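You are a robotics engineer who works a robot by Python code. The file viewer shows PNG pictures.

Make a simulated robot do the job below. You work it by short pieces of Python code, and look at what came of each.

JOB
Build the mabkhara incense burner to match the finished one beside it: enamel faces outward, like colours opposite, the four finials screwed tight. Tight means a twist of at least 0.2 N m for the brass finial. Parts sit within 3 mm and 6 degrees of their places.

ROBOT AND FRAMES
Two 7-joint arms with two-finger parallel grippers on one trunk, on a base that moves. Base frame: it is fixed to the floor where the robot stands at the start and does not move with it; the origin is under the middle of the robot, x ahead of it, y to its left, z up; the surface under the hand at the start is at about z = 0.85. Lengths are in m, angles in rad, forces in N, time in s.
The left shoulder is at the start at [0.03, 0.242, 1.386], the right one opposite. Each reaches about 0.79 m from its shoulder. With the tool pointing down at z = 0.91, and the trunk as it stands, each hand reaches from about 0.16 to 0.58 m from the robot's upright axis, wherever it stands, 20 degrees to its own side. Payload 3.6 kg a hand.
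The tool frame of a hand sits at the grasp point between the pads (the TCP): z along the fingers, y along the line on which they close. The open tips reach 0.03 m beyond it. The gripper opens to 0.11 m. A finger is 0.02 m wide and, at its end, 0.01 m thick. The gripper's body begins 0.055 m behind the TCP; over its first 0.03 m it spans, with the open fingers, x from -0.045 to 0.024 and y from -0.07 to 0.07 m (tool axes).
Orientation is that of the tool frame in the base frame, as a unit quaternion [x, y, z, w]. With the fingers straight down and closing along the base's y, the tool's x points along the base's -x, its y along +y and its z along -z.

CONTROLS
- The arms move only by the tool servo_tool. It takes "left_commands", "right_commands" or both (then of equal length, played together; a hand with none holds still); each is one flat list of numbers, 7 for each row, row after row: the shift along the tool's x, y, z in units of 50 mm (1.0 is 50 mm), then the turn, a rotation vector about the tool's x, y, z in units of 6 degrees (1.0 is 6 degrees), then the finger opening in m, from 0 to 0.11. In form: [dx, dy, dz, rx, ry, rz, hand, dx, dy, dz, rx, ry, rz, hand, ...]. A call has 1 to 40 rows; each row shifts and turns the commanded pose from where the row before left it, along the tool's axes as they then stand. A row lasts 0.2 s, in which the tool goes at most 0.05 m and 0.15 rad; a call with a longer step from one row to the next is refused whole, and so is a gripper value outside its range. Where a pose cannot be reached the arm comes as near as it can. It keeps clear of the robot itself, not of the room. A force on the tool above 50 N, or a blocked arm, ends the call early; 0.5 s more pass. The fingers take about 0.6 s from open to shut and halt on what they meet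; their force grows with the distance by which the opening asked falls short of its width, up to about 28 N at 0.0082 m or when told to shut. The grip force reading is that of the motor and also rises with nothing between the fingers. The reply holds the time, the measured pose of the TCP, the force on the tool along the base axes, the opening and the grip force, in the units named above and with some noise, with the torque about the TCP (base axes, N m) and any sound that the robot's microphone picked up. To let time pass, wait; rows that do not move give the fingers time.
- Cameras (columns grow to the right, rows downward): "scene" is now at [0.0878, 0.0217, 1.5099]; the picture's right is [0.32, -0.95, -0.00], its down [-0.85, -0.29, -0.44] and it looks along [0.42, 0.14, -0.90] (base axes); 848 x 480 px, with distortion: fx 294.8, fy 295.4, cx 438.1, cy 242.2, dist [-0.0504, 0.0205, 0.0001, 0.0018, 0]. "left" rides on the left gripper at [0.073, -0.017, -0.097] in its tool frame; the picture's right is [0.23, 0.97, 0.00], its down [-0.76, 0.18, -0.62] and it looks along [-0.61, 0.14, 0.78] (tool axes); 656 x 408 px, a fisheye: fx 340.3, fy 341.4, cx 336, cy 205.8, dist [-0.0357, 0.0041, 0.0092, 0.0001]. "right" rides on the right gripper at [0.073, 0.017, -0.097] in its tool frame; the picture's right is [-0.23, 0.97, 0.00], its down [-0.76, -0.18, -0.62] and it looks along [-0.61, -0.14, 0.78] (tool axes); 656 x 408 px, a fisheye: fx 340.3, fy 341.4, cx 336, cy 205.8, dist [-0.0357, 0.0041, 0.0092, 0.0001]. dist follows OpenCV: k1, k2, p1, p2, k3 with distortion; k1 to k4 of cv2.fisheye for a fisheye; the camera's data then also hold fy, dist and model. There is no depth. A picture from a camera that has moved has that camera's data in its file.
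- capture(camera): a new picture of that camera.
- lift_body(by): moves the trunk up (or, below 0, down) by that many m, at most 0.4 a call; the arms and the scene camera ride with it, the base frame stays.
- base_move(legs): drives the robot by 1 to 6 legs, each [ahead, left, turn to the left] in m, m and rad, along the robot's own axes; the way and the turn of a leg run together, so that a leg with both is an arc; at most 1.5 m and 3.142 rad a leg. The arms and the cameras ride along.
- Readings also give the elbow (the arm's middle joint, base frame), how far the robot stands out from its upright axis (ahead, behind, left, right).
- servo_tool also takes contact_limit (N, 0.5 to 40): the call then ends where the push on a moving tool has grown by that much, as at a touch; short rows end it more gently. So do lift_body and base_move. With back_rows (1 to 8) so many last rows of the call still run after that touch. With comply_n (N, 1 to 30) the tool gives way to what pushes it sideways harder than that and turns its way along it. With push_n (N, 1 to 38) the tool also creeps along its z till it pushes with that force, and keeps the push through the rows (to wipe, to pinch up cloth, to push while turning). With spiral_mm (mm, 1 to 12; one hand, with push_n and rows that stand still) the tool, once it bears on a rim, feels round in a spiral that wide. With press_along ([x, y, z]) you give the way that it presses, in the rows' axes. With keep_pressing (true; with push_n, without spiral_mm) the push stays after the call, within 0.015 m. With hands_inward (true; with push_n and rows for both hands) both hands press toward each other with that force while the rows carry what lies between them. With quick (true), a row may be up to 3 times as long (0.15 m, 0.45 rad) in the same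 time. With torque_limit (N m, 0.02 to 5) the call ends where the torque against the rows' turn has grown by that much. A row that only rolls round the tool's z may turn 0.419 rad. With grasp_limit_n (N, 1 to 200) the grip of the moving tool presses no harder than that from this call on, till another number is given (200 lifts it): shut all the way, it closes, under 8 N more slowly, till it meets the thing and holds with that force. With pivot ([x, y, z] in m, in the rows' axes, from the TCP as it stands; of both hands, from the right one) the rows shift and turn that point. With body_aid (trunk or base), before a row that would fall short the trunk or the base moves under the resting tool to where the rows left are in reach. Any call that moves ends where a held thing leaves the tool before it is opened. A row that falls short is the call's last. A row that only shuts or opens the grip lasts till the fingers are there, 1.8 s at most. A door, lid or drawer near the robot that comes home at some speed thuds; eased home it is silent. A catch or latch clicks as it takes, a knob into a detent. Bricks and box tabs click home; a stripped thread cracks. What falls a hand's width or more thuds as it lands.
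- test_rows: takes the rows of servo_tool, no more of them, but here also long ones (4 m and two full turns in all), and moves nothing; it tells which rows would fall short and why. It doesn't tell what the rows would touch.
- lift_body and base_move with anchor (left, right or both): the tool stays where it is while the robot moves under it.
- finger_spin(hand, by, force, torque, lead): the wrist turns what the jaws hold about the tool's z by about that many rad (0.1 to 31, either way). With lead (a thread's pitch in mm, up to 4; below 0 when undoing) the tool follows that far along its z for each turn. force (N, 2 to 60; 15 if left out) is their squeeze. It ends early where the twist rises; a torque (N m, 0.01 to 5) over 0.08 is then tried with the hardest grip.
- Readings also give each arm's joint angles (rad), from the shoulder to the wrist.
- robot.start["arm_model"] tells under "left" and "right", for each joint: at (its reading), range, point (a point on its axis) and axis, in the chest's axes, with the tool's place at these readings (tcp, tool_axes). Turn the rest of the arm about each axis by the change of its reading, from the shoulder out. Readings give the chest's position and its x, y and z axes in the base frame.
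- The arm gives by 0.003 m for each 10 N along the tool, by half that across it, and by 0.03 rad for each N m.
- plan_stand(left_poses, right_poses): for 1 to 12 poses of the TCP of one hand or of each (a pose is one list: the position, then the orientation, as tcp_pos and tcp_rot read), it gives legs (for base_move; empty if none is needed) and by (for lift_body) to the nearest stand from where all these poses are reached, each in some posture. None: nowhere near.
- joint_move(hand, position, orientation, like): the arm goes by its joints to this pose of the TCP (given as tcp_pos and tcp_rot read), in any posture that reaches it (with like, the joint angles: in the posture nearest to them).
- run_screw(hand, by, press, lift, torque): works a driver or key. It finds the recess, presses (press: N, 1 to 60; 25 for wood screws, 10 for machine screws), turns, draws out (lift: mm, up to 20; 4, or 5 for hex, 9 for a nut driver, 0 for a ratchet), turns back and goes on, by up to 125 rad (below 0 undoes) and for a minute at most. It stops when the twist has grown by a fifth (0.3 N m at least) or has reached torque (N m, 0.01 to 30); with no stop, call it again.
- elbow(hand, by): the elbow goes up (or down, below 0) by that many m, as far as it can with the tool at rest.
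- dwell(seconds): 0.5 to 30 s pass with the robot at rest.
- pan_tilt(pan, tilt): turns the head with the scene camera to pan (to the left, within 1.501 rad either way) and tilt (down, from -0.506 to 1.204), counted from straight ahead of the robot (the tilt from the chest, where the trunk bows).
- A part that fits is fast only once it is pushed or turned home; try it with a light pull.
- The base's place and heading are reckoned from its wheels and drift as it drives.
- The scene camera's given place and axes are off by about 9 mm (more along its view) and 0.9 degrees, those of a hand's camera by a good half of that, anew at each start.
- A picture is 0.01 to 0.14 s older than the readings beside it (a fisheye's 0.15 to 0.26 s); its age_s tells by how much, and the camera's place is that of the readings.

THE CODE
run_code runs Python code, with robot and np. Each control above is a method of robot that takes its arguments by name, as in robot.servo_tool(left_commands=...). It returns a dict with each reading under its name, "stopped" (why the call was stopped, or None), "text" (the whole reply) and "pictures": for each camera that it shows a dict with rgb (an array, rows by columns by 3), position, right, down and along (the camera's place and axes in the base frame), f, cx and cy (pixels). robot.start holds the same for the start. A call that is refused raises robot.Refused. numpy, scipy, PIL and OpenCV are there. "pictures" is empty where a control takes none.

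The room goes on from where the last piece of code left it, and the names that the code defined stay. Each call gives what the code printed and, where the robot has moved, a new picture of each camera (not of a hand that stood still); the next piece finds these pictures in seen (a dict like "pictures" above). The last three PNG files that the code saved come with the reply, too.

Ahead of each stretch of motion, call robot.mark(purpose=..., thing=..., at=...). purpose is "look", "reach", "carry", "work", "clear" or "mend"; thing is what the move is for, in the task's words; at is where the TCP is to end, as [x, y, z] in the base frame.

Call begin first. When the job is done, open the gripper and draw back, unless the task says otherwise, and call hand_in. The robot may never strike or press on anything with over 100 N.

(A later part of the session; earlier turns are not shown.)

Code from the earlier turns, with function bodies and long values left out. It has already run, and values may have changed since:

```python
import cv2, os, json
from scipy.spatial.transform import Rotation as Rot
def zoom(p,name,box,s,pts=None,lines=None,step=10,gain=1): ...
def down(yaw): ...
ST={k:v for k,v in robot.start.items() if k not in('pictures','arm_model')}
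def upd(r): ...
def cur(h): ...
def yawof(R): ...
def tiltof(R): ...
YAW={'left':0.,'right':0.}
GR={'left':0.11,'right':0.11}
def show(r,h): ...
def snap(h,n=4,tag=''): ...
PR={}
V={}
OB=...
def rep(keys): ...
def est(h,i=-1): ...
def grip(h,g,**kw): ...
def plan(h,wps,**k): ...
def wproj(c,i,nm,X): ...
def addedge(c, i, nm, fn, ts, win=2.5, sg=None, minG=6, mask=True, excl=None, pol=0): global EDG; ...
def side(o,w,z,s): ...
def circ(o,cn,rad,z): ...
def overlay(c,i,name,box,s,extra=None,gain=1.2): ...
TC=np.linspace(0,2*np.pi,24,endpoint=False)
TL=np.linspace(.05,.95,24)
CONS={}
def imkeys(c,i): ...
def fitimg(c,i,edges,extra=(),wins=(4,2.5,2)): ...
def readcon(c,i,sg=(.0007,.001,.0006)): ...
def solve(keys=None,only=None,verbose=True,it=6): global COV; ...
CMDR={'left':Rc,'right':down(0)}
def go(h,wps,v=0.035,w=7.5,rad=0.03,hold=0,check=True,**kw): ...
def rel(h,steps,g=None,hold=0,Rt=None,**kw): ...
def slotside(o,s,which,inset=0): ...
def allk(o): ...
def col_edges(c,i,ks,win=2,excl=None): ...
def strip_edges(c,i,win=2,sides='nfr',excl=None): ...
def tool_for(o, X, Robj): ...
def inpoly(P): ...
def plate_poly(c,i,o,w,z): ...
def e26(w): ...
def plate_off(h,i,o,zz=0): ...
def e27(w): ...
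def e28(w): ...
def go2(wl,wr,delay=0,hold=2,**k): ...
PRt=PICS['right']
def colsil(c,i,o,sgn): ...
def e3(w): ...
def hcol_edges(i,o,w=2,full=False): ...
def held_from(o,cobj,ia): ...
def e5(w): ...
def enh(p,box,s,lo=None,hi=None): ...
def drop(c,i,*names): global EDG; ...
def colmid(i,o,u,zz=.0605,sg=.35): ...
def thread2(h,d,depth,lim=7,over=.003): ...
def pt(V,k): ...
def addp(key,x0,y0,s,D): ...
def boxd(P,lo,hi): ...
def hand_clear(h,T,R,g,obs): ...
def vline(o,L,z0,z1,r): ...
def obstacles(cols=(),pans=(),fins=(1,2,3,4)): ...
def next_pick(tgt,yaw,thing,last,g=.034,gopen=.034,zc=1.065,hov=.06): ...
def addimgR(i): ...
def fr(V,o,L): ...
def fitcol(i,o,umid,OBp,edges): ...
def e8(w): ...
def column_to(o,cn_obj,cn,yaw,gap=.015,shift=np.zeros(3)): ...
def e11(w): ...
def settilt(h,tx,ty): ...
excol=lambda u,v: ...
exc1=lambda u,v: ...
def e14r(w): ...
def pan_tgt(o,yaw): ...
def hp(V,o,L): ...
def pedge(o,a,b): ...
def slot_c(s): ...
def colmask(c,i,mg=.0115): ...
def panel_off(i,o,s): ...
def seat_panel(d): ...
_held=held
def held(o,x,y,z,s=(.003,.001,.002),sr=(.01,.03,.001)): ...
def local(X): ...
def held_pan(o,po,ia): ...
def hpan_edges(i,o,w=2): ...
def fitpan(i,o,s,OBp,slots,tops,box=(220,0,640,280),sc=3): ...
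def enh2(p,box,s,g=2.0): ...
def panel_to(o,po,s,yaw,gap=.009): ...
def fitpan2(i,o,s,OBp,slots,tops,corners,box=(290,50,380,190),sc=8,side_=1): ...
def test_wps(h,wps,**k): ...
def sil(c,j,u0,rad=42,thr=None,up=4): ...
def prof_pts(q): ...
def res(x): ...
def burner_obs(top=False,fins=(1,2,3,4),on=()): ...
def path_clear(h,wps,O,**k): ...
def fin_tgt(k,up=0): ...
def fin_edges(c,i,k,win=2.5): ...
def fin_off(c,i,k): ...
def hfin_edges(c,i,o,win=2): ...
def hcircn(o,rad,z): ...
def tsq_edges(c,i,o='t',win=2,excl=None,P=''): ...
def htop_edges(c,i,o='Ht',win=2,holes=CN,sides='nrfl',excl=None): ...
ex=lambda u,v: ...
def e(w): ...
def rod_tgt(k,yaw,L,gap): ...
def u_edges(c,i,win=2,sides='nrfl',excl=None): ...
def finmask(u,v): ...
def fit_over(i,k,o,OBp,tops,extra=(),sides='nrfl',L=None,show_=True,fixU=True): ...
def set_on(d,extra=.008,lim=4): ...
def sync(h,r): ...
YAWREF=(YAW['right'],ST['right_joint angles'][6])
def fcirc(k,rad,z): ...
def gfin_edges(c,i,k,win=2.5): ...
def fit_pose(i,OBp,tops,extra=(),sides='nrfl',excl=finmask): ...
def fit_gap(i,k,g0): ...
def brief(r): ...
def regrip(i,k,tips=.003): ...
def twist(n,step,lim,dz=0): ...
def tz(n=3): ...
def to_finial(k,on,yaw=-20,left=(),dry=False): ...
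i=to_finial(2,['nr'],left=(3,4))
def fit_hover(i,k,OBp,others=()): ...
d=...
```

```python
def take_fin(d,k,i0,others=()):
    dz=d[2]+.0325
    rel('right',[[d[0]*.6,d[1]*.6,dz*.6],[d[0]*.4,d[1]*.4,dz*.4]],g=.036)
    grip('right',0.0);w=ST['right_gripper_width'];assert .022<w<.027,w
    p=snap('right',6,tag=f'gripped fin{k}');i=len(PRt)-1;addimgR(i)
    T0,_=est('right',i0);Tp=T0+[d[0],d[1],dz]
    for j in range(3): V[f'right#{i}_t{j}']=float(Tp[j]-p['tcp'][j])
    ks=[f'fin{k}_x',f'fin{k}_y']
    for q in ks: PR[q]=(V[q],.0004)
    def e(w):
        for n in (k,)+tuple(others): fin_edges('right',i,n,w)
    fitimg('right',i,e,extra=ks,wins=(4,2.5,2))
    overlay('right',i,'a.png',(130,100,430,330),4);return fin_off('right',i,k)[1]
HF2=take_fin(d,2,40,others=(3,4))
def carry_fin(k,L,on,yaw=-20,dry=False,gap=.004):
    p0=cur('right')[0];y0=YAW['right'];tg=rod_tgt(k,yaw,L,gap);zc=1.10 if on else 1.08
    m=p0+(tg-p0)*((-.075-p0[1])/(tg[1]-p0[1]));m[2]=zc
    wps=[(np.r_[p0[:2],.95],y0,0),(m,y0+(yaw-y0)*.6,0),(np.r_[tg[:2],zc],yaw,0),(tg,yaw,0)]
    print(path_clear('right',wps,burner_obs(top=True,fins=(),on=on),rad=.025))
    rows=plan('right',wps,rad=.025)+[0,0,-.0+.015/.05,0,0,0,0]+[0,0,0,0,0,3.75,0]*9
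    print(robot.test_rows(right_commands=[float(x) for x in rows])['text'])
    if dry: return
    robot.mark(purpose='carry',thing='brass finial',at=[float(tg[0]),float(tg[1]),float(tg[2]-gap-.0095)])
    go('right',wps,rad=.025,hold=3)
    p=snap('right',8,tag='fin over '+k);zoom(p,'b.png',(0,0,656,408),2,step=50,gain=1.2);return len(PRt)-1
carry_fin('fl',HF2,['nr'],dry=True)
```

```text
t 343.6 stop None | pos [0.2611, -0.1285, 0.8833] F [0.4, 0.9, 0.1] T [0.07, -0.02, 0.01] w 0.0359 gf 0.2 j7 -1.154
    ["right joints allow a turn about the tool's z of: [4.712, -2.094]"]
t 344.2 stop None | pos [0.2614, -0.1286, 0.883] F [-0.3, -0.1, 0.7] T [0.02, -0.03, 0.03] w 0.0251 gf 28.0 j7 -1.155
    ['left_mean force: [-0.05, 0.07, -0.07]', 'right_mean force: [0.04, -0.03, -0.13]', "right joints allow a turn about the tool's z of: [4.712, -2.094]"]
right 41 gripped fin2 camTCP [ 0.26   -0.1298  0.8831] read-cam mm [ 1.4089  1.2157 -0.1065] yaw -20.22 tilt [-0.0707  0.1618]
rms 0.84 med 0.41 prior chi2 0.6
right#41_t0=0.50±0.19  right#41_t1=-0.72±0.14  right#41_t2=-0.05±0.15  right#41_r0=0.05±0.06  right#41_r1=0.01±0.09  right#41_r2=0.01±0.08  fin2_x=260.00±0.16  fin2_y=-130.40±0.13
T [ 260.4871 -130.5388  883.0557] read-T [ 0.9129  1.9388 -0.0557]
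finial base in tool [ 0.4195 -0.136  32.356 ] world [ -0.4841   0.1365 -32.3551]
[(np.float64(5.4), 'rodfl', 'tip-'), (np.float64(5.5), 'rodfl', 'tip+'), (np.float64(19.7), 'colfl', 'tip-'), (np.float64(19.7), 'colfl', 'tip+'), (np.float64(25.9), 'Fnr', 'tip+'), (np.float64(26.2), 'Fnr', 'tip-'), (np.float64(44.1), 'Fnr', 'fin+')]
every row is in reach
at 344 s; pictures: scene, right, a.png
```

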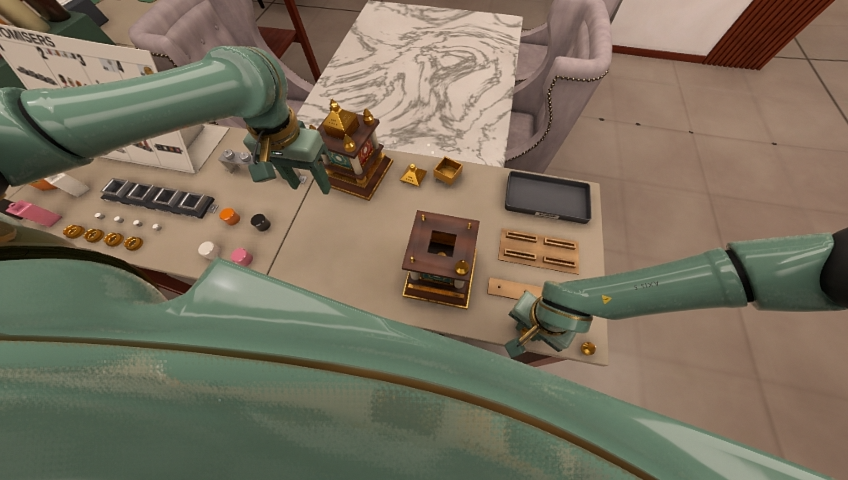

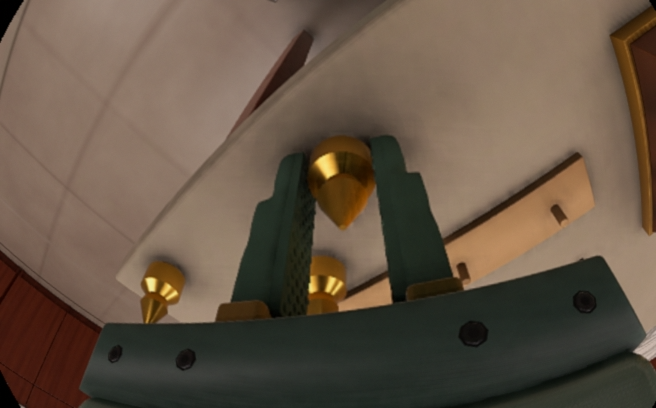

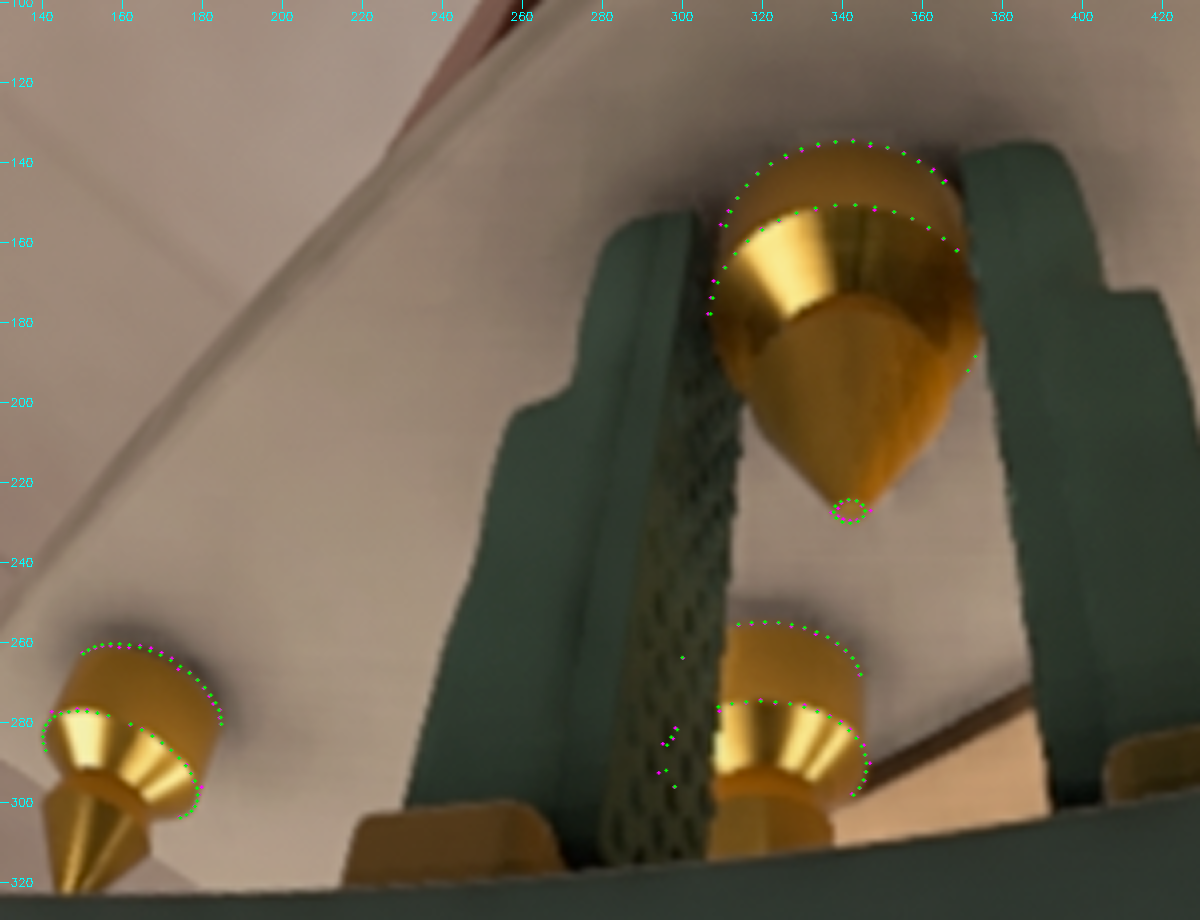

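```python
i=carry_fin('fl',HF2,['nr'])
```

```text
[(np.float64(5.4), 'rodfl', 'tip-'), (np.float64(5.5), 'rodfl', 'tip+'), (np.float64(19.7), 'colfl', 'tip-'), (np.float64(19.7), 'colfl', 'tip+'), (np.float64(25.9), 'Fnr', 'tip+'), (np.float64(26.2), 'Fnr', 'tip-'), (np.float64(44.1), 'Fnr', 'fin+')]
every row is in reach
t 348.3 stop None | pos [0.3709, 0.142, 1.0583] F [-0.9, -0.2, -0.6] T [0.03, 0.01, -0.02] w 0.0251 gf 28.0 j7 -1.695
    ['left_mean force: [0.25, 0.09, -0.03]', 'right_mean force: [-0.04, -0.22, -1.06]', "right joints allow a turn about the tool's z of: [5.061, -1.222]"]
right 42 fin over fl camTCP [0.3717 0.1418 1.0581] read-cam mm [-0.7897  0.2355  0.1639] yaw -20.24 tilt [-0.0045  0.2215]
at 348 s; pictures: scene, right, b.png
```

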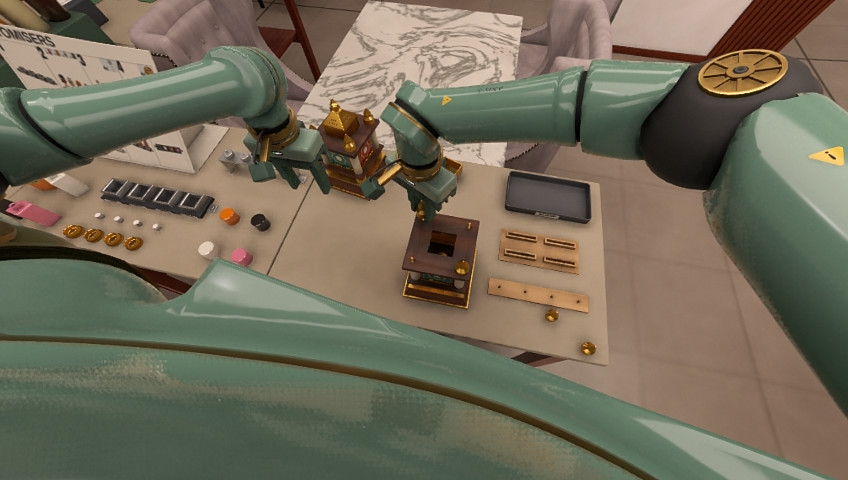

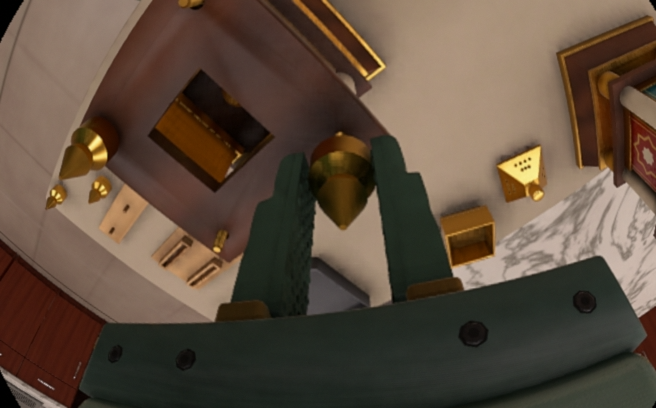

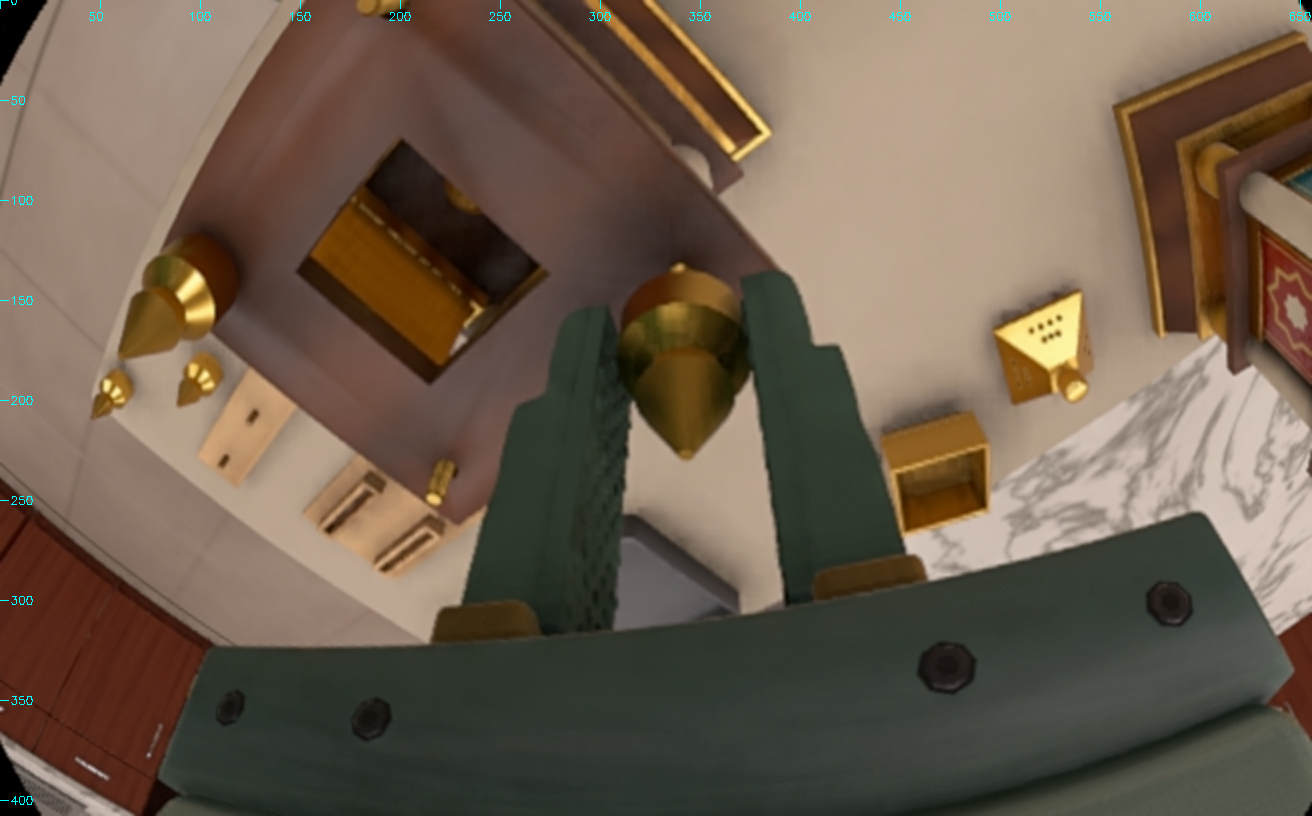

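```python
def fit_over2(i,k,o,OBp,tops,fins,L,box=(40,0,420,270)):
    addimgR(i);OB[('right',i)]=OBp;CONS.pop(f'rdright{i}');readcon('right',i,sg=(.002,.002,.0008));solve(imkeys('right',i),only={('right',i)},verbose=False)
    U=['U_x','U_y','U_a']
    for q in U: PR[q]=(V[q],.0005 if q!='U_a' else .005)
    def e(w):
        u_edges('right',i,w,excl=finmask)
        for t in tops: addedge('right',i,'rtop'+t,circ('b',t,'rtr','rh'),TC[::2],1.5,sg=.3)
        for f in fins: gfin_edges('right',i,f,w)
        for s in 'nrfl':
            def ex(u,v):
                return cv2.pointPolygonTest(PPU,(float(u),float(v)),True)>-12 or cv2.pointPolygonTest(PPF,(float(u),float(v)),True)>-3
            PPU=np.vstack([wproj('right',i,'w',side('U','ts','tt',s_)(V,np.linspace(0,1,10))) for s_ in 'nrfl']).astype(np.float32);PPU=cv2.convexHull(PPU)
            PPF=cv2.convexHull(np.vstack([wproj('right',i,'w',side('F','fs',0,s_)(V,np.linspace(0,1,10))) for s_ in 'nrfl']).astype(np.float32))
            addedge('right',i,'b1'+s,side('b','bs','bh1',s),TL,min(w,1.5),excl=ex,sg=.5)
    fitimg('right',i,e,extra=U,wins=(3,2,2))
    _held(o,L[0],L[1],L[2],(.001,.0005,.0003),(.006,.006,1e-4))
    for w in (3,2):
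        hfin_edges('right',i,o,w);solve(allk(o),only={('right',i)},verbose=False)
    rep(allk(o))
    T,Rt=est('right',i);X=np.array([V[o+'_X'],V[o+'_Y'],V[o+'_Z']]);d=pt(V,'rt_'+k)-(T+Rt@X)
    print('rod tip - finial base',d*1000,'tool',Rt.T@d*1000,'| rod from TCP axis, tool',Rt.T@(pt(V,'rt_'+k)-T)*1000,'tilt',tiltof(Rt))
    overlay('right',i,'a.png',box,4,extra=[('w',circ('b',k,.003,V['Uz']+V['tt'])(V,np.linspace(0,6.3,20)))])
    return d
for q in('dx','dy','g'): V['Gnr_'+q]=0.
d=fit_over2(42,'fl','Hn2',{'rt_fr':(217,250.3),'rt_nl':(184,3),'b1_fl':(386,66.5)},['fr'],['nr'],HF2)
```

```text
rms 0.56 med 0.24 prior chi2 1.3
rms 0.56 med 0.26 prior chi2 1.3
right#42_t0=0.43±0.17  right#42_t1=0.60±0.14  right#42_t2=-0.01±0.13  right#42_r0=-0.11±0.06  right#42_r1=-0.02±0.07  right#42_r2=-0.01±0.08  U_x=332.04±0.10  U_y=90.43±0.10  U_a=7.32±0.11
T [ 372.1163  142.3673 1058.1221] read-T [-1.2163 -0.3673  0.1779]
Hn2_X=0.26±0.12  Hn2_Y=-0.05±0.11  Hn2_Z=32.62±0.24  Hn2_r0=0.21±0.18  Hn2_r1=-0.11±0.22  Hn2_r2=-0.00±0.01
rod tip - finial base [-0.7953 -0.172  -5.5481] tool [ 0.6844 -0.4475  5.5475] | rod from TCP axis, tool [ 0.9469 -0.4955 38.1632] tilt [0.0172 0.113 ]
at 348 s; pictures: a.png
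```

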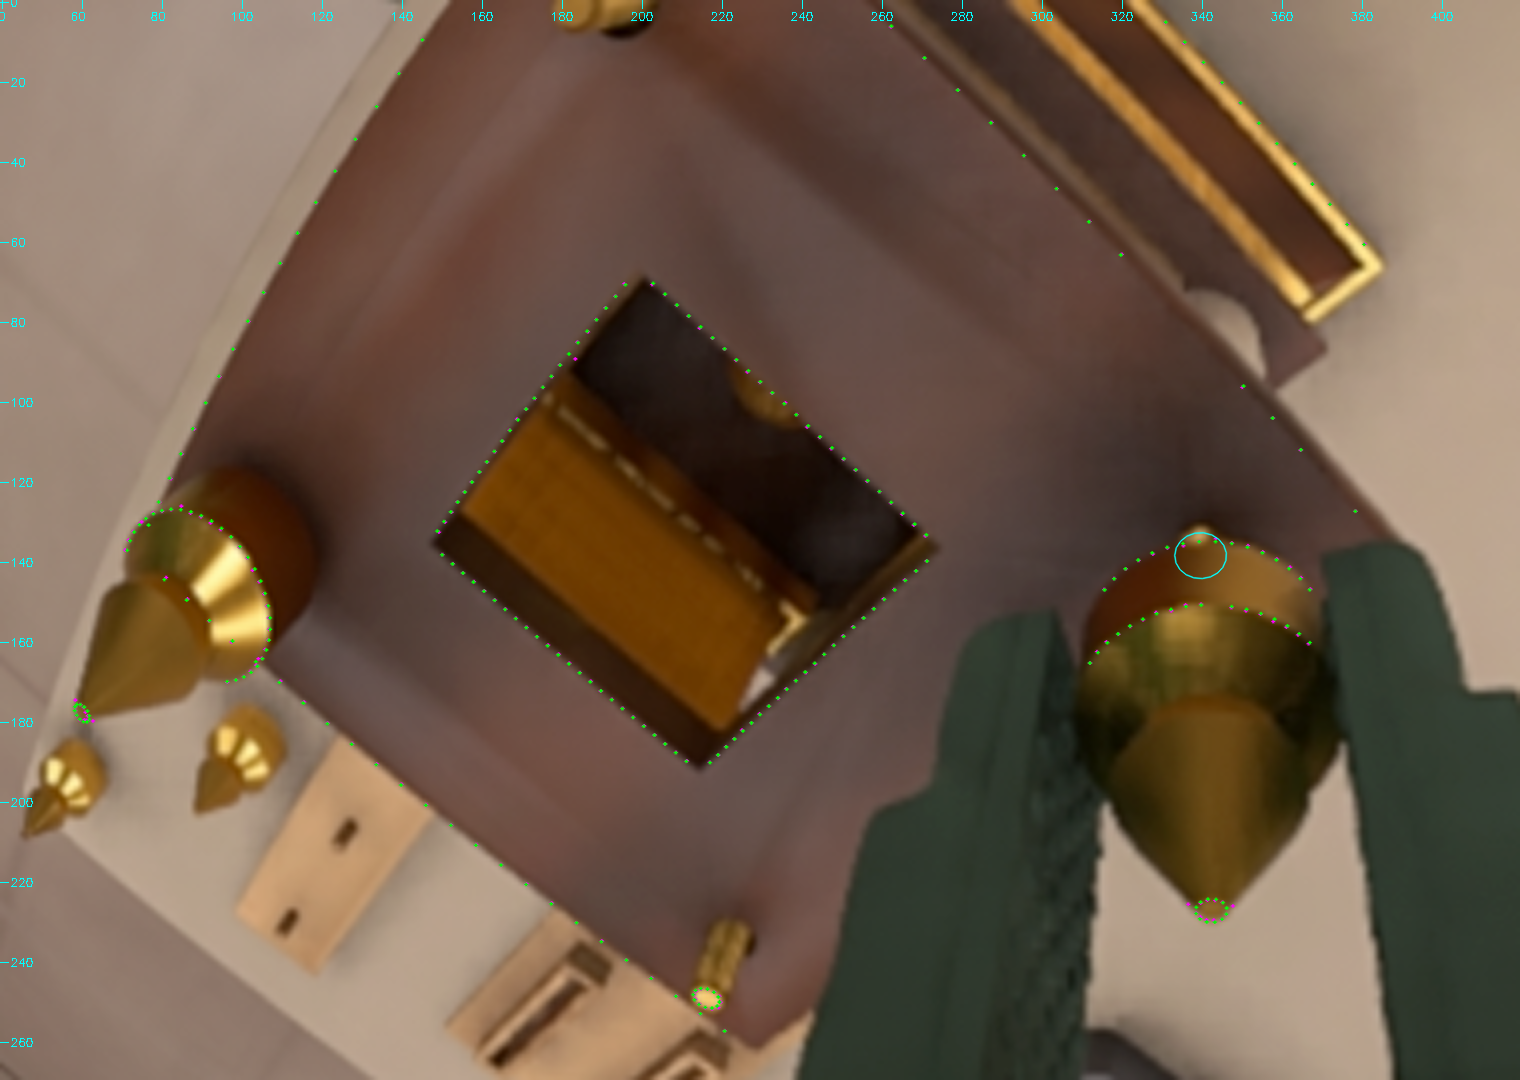

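```python
def set_on2(d,lim=3):
    p0=cur('right')[0];gap=-d[2];a=gap-.001
    steps=[[d[0],d[1],-a*.5],[0,0,-a*.5],[0,0,-.002]]+[[0,0,-.003]]*2+[[0,0,-.0012]]*5
    r=rel('right',steps,contact_limit=lim,hold=1)
    m=cur('right')[0]-p0;print('moved',m*1000,'base below tip',(-m[2]-gap)*1000)
    p=snap('right',6,tag='fin on rod');return len(PRt)-1
def refit(i,j,k,o,tops,fins,L,shift):
    # start from picture j's fit plus the commanded shift
    T0,_=est('right',j);addimgR(i)
    for n in range(3): V[f'right#{i}_t{n}']=float(T0[n]+shift[n]-PRt[i]['tcp'][n])
    for w in (5,3): u_edges('right',i,w,excl=finmask);solve(imkeys('right',i),only={('right',i)},verbose=False)
    OBp={'rt_'+t:tuple(wproj('right',i,'w',np.array([pt(V,'rt_'+t)]))[0]) for t in tops}
    d=fit_over2(i,k,o,{},tops,fins,L);print('gap to plate',(V['rh']-d[2]-V['Uz']-V['tt'])*1000);return d
i=set_on2(d)
d2=refit(i,42,'fl','Hn2',['fr'],['nr'],HF2,d+[0,0,-.0095])
```

```text
t 350.5 stop stopped in row 9 (right hand): the force on the tool changed by as much as was asked; the commanded pose now lies on the row's line, as far along as the tool got | pos [0.3721, 0.1428, 1.042] F [-1.2, -1.6, -1.1] T [0.0, 0.03, -0.01] w 0.025 gf 28.2 j7 -1.696
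    ["right joints allow a turn about the tool's z of: [5.061, -1.222]", "stopped in row 9 (right hand): the force on the tool changed by as much as was asked; the commanded pose now lies on the row's line, as far along as the tool got"]
moved [  1.2   0.8 -16.3] base below tip 10.751933267893143
right 43 fin on rod camTCP [0.371  0.1425 1.042 ] read-cam mm [ 1.0968  0.2905 -0.0484] yaw -20.22 tilt [0.0529 0.2924]
rms 0.21 med 0.05 prior chi2 0.1
rms 0.21 med 0.05 prior chi2 0.1
right#43_t0=0.44±1.25  right#43_t1=-0.07±1.25  right#43_t2=-0.15±0.72  right#43_r0=0.00±0.11  right#43_r1=0.00±0.11  right#43_r2=0.00±0.11  U_x=332.04±0.50  U_y=90.43±0.50  U_a=7.32±0.29
T [ 371.4443  142.4398 1041.8968] read-T [0.6557 0.3602 0.1032]
Traceback (most recent call last):
  File "code136", line 16, in <module>
    d2=refit(i,42,'fl','Hn2',['fr'],['nr'],HF2,d+[0,0,-.0095])
  File "code136", line 14, in refit
    d=fit_over2(i,k,o,{},tops,fins,L);print('gap to plate',(V['rh']-d[2]-V['Uz']-V['tt'])*1000);return d
  File "code135", line 19, in fit_over2
    hfin_edges('right',i,o,w);solve(allk(o),only={('right',i)},verbose=False)
                              ~~~~~^^^^^^^^^^^^^^^^^^^^^^^^^^^^^^^^^^^^^^^^^^
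  File "code34", line 24, in solve
    r=np.concatenate(rs);J=np.vstack(Js)
ValueError: need at least one array to concatenate
at 351 s; pictures: scene, right
```

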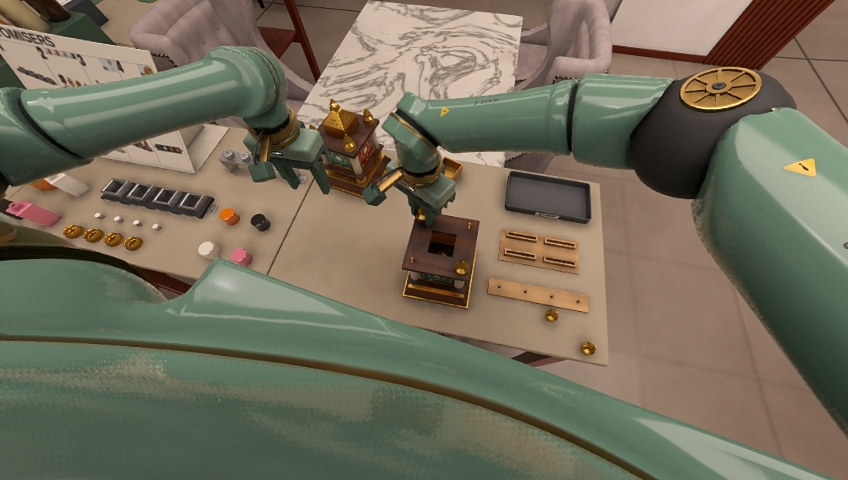

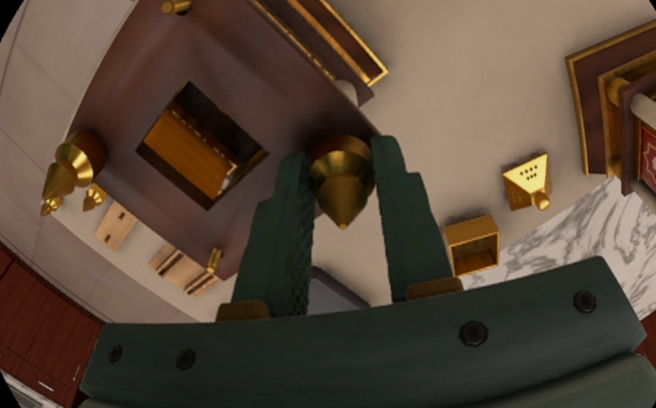

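```python
def refit(i,j,k,o,tops,fins,L,shift):
    T0,_=est('right',j);addimgR(i);OB.pop(('right',i),None)
    for n in range(3): V[f'right#{i}_t{n}']=float(T0[n]+shift[n]-PRt[i]['tcp'][n])
    for w in (5,3): u_edges('right',i,w,excl=finmask);solve(imkeys('right',i),only={('right',i)},verbose=False)
    OBp={'rt_'+k:tuple(wproj('right',i,'w',np.array([pt(V,'rt_'+k)]))[0])}
    d=fit_over2(i,k,o,OBp,tops,fins,L);print('gap to plate',(V['rh']-d[2]-V['Uz']-V['tt'])*1000);return d
d2=refit(43,42,'fl','Hn2',['fr','nl'],['nr'],HF2,d+[0,0,-.0105])
```

```text
rms 0.92 med 0.31 prior chi2 3.0
rms 0.93 med 0.31 prior chi2 3.1
right#43_t0=0.68±0.10  right#43_t1=-0.20±0.10  right#43_t2=0.96±0.12  right#43_r0=-0.15±0.05  right#43_r1=0.07±0.07  right#43_r2=-0.04±0.05  U_x=332.19±0.07  U_y=90.31±0.08  U_a=7.39±0.10
T [ 371.68    142.3115 1043.0105] read-T [ 0.42    0.4885 -1.0105]
Hn2_X=0.54±0.12  Hn2_Y=0.04±0.11  Hn2_Z=32.61±0.24  Hn2_r0=0.13±0.17  Hn2_r1=0.00±0.22  Hn2_r2=-0.00±0.01
rod tip - finial base [-0.1129 -0.3068  9.5614] tool [ 0.0104 -0.3062 -9.5621] | rod from TCP axis, tool [ 0.5465 -0.2676 23.0522] tilt [-0.0169  0.1387]
gap to plate 3.8980675252844166
at 351 s; pictures: a.png
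```

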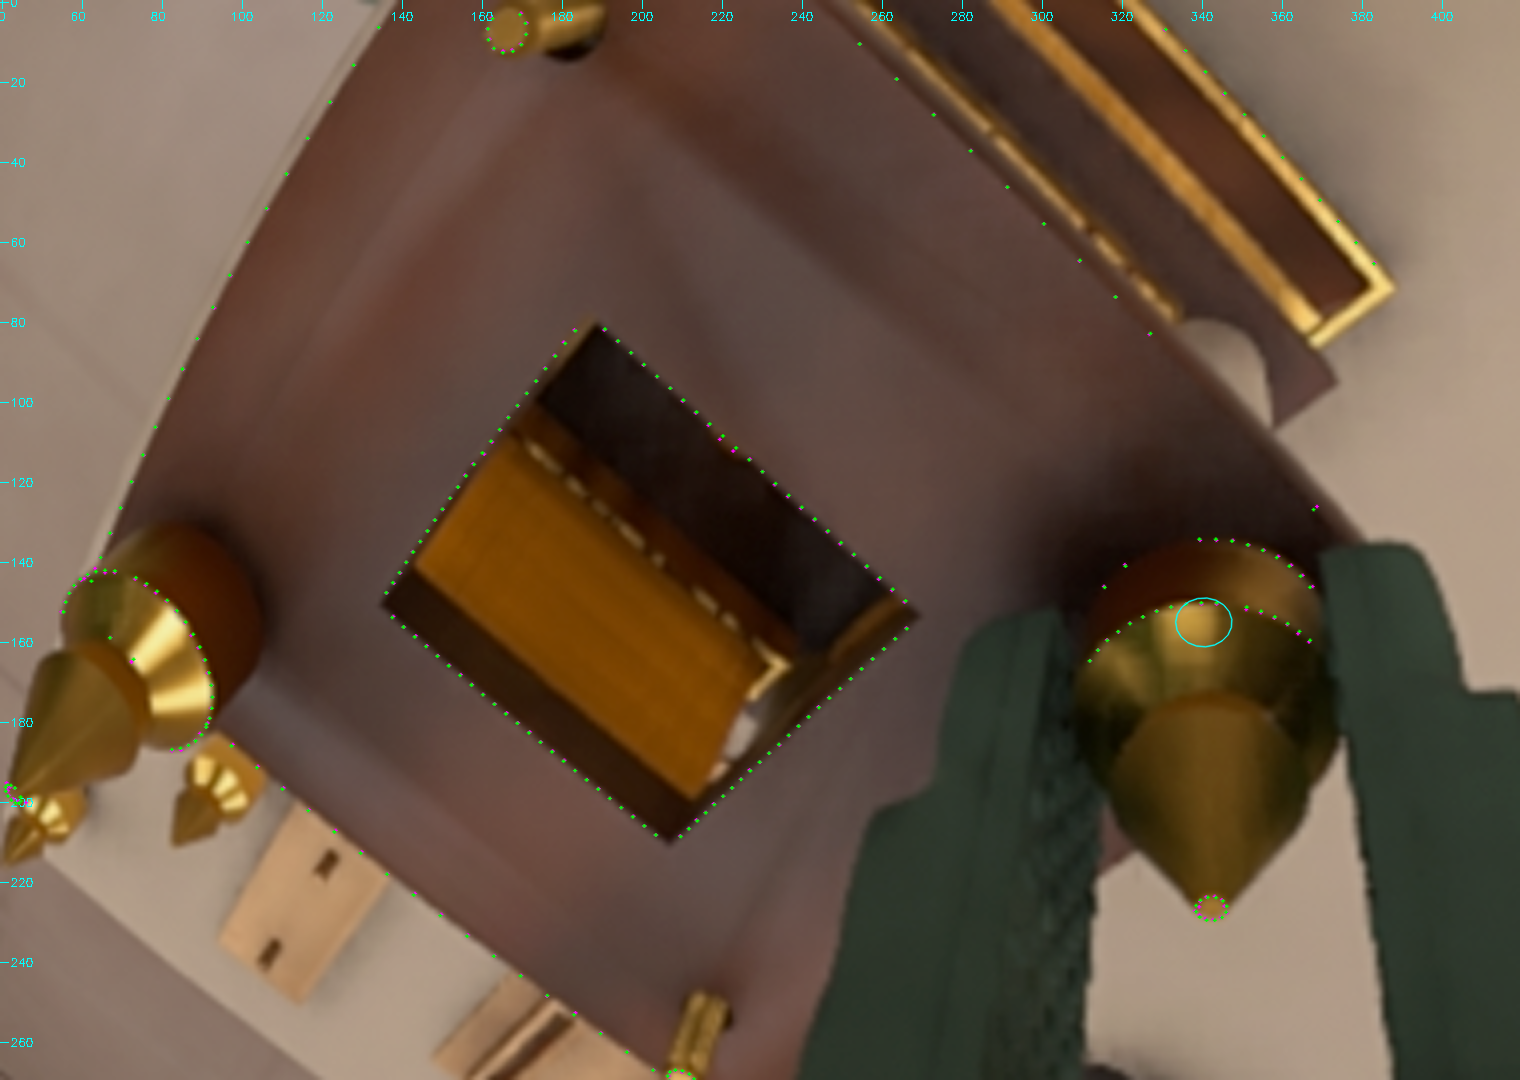

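```python
def spin(by,torque=.25,force=15):
    global YAWREF
    YAWREF=(YAW['right'],ST['right_joint angles'][6]);p0=cur('right')[0]
    robot.mark(purpose='work',thing='brass finial',at=[float(p0[0]),float(p0[1]),1.04])
    r=robot.finger_spin(hand='right',by=by,force=force,torque=torque,lead=1.0)
    brief(r);sync('right',r)
    p=snap('right',6,tag='spun');zoom(p,'b.png',(0,0,656,408),2,step=50,gain=1.2);return len(PRt)-1
i=spin(25.1)
```

```text
t: 417.7
right_tcp_pos: [0.3706, 0.145, 1.0391]
right_tcp_rot: [-0.567, 0.824, -0.002, 0.007]
right_contact_force: [0.4, 0.1, -0.3]
right_mean force: [0.13, 0.15, -0.59]
right_ft_torque: [0.01, -0.02, -0.02]
right_gripper_width: 0.04
right_gripper_force: 0.0
right_joint angles: [1.41, -0.284, -1.887, 1.161, -2.084, 1.489, 2.995]
fingers rolled: 23.562
strokes: 8
yaw -290.93873085447217 j7 2.995 pos [0.3706 0.145  1.0391] w 0.04 tilt [0.7905 0.2658]
right 44 spun camTCP [0.3708 0.1431 1.0392] read-cam mm [-0.1763  1.8865 -0.1217] yaw 69.05 tilt [0.7701 0.1357]
at 418 s; pictures: scene, right, b.png
```

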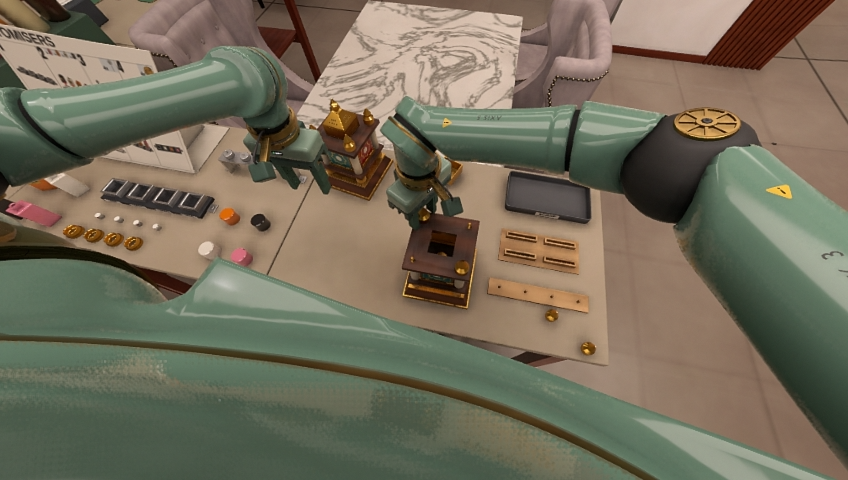

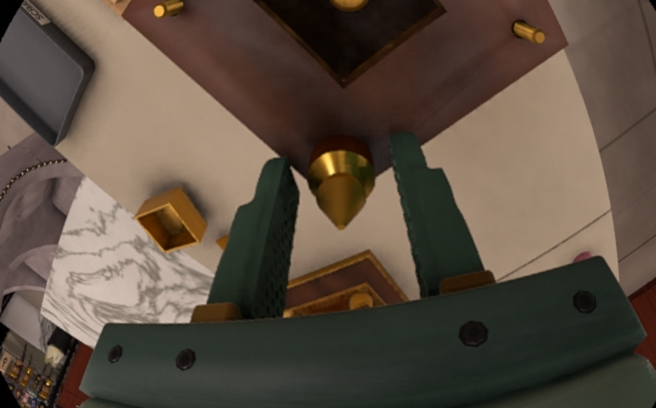

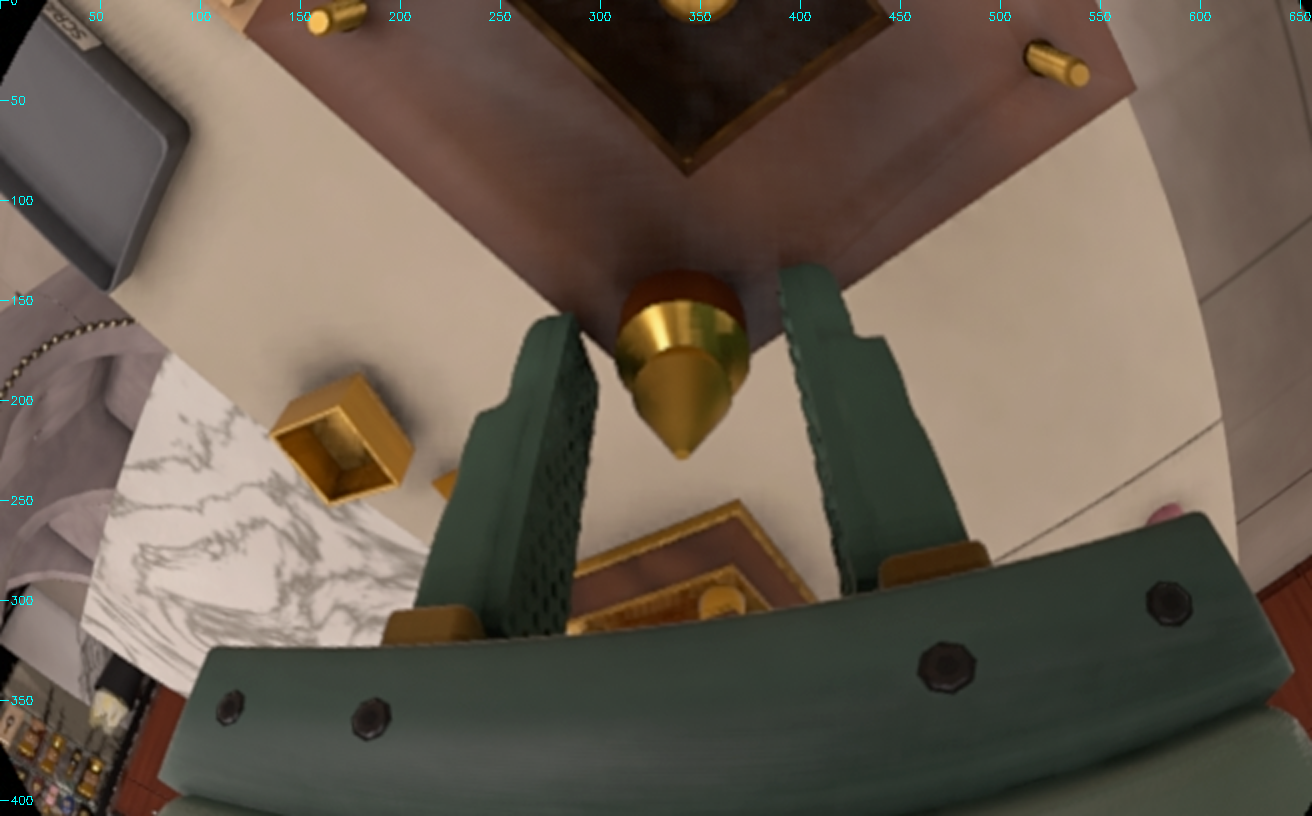

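```python
print(ST['stopped'],ST['text'][-300:])
for n in range(3): pass
fit_pose(44,{'rt_fr':(159,10.3),'rt_nl':(538.7,37)},['fr','nl'])
fit_gap(44,'fl',.0005);overlay('right',44,'a.png',(120,0,580,250),3)
```

```text
None n, up): [-0.497, 0.266]
robot x, y, heading: [0.0018, 0.0018, -0.002]
stands out: [0.431, 0.276, 0.607, 0.308]
chest position: [0.0109, 0.0005, 1.3825]
chest axes: [[0.9996, 0.0, -0.0291], [0.0, 1.0, -0.0003], [0.0291, 0.0003, 0.9996]]
head pan, tilt: [0.325, 1.115]
fingers rolled: 23.562
strokes: 8
rms 0.47 med 0.28 prior chi2 4.0
right#44_t0=0.23±0.08  right#44_t1=0.20±0.07  right#44_t2=0.12±0.10  right#44_r0=0.15±0.09  right#44_r1=-0.12±0.08  right#44_r2=-0.12±0.04
T [ 371.0059  143.3114 1039.3424] read-T [-0.4059  1.6886 -0.2424]
Gfl_dx=-0.01±0.10  Gfl_dy=0.24±0.11  Gfl_g=0.31±0.19
rod from TCP axis, tool [ 1.1139 -0.1742 19.3774] tips over plate 2.8434789972900507
at 418 s; pictures: a.png
```

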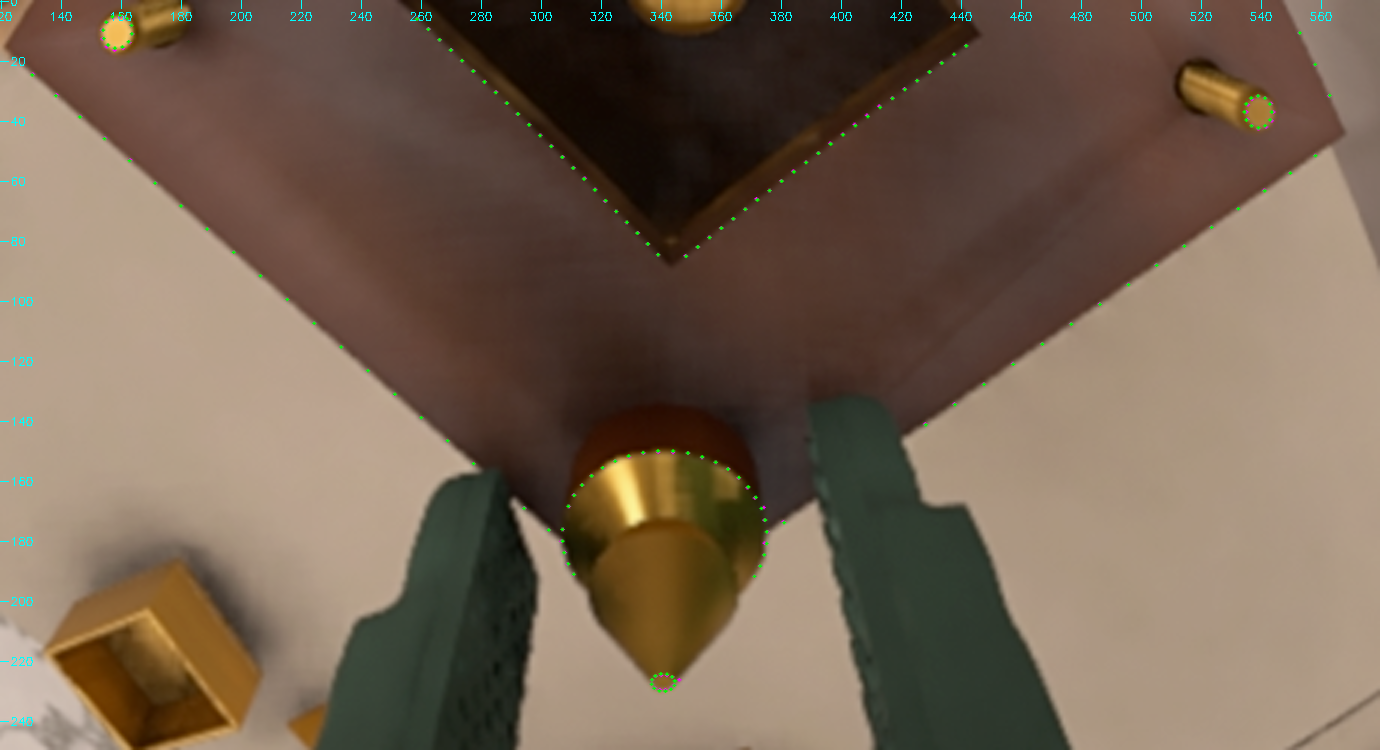

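```python
def regrip2(i,k,back,tips=.003):
    T,Rt=est('right',i);d=pt(V,'rt_'+k)-T;d[2]=V['z0']+V['Uz']+V['tt']+max(0,V[f'G{k}_g'])*.5+.03+tips-T[2];print('shift',d*1000)
    y=yawof(Rt);y+=360*round((YAW['right']-y)/360);g=.04 if back else .034
    b0=min(back,.12);w=Rot.from_matrix(Rt.T@down(y+np.degrees(b0))).as_rotvec()
    rows=list(Rt.T@d/.05)+list(w/np.radians(6))+[g]
    rest=back-b0
    if rest>0:
        n=int(np.ceil(rest/.4))+1;s=np.ones(n);s[0]=.6;s[-1]=.4;s*=rest/s.sum()
        for a in s: rows+=[0,0,0,0,0,-a/np.radians(6),g]
    rows+=[0,0,0,0,0,0,.034]+[0,0,0,0,0,0,0.0]
    r=upd(robot.servo_tool(right_commands=[float(x) for x in rows]));y+=np.degrees(back);YAW['right']=y;CMDR['right']=down(y);GR['right']=0;show(r,'right');return r
r=regrip2(44,'fl',3.1)
r=twist(38,.075,.27)
```

```text
shift [ 0.062  -1.0058  0.3137]
t 421.0 stop None | pos [0.3697, 0.1424, 1.0396] F [1.5, 0.1, 1.3] T [0.03, -0.02, -0.02] w 0.0248 gf 27.9 j7 -0.07
    ['left_mean force: [0.21, 0.08, -0.08]', 'right_mean force: [0.43, 0.23, 1.12]', "right joints allow a turn about the tool's z of: [3.142, -2.967]"]
yaw -221.68852884296632 j7 1.778 pos [0.3698 0.1424 1.0394] w 0.0248 tilt [ 0. -0.]
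turned deg 108.23000843016055
t 427.6 stop stopped in row 27 (right hand): the torque grew by the amount asked; the commanded pose is now the measured one | pos [0.3698, 0.1424, 1.0394] F [2.2, 1.0, 0.4] T [0.03, 0.01, -0.14] w 0.0248 gf 28.1 j7 1.778
    ["right joints allow a turn about the tool's z of: [1.571, -4.712]", 'stopped in row 27 (right hand): the torque grew by the amount asked; the commanded pose is now the measured one']
at 428 s; pictures: scene, right
```

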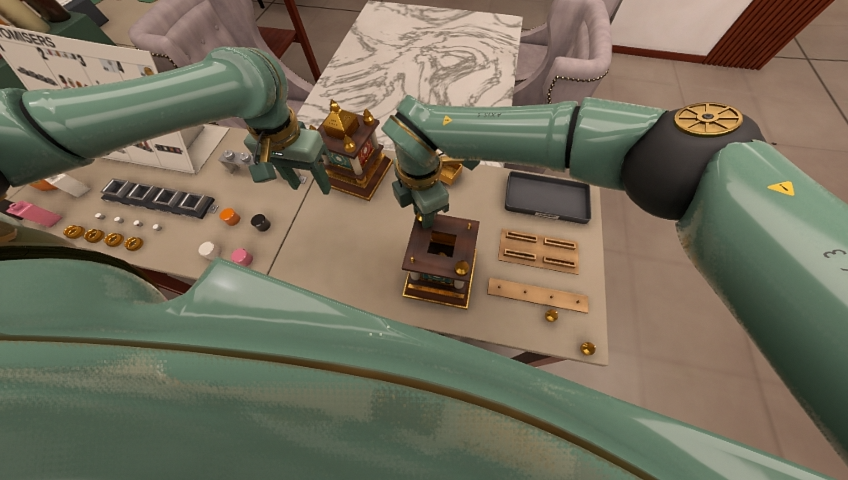

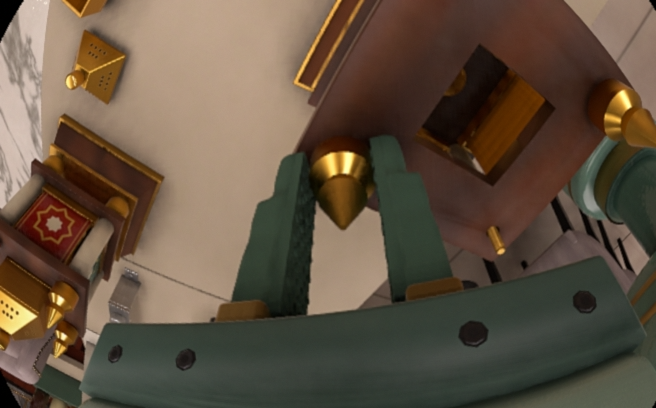

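```python
r=twist(7,.03,.6)
p=snap('right',6,tag='fin2 tight');i=len(PRt)-1
addimgR(i)
for k in ('rt_nl','rt_fr','b1_fl'): print(k,wproj('right',i,'w',np.atleast_2d(pt(V,k))))
zoom(p,'b.png',(0,0,656,408),2,step=50,gain=1.2,lines=[wproj('right',i,'w',side('U','ts','tt',s)(V,np.linspace(0,1,9))) for s in 'nrfl']+[wproj('right',i,'w',side('m','bs','bh1',s)(V,np.linspace(0,1,9))) for s in 'nrfl'])
```

```text
yaw -232.7201620063829 j7 1.965 pos [0.3698 0.1424 1.0394] w 0.0248 tilt [0.0509 0.1027]
turned deg 11.031633163416586
t 429.8 stop None | pos [0.3698, 0.1424, 1.0394] F [2.8, 0.3, 0.3] T [0.02, -0.09, 0.33] w 0.0248 gf 28.1 j7 1.965
    ['left_mean force: [-0.16, 0.2, -0.31]', 'right_mean force: [2.35, 0.33, -0.04]', "right joints allow a turn about the tool's z of: [1.396, -5.061]"]
right 45 fin2 tight camTCP [0.3695 0.1421 1.0386] read-cam mm [0.29   0.2842 0.8027] yaw 127.31 tilt [0.0431 0.1007]
rt_nl [[520.4236 227.8888]]
rt_fr [[426.1556 -60.9082]]
b1_fl [[295.2694  91.0115]]
at 430 s; pictures: scene, right, b.png
```

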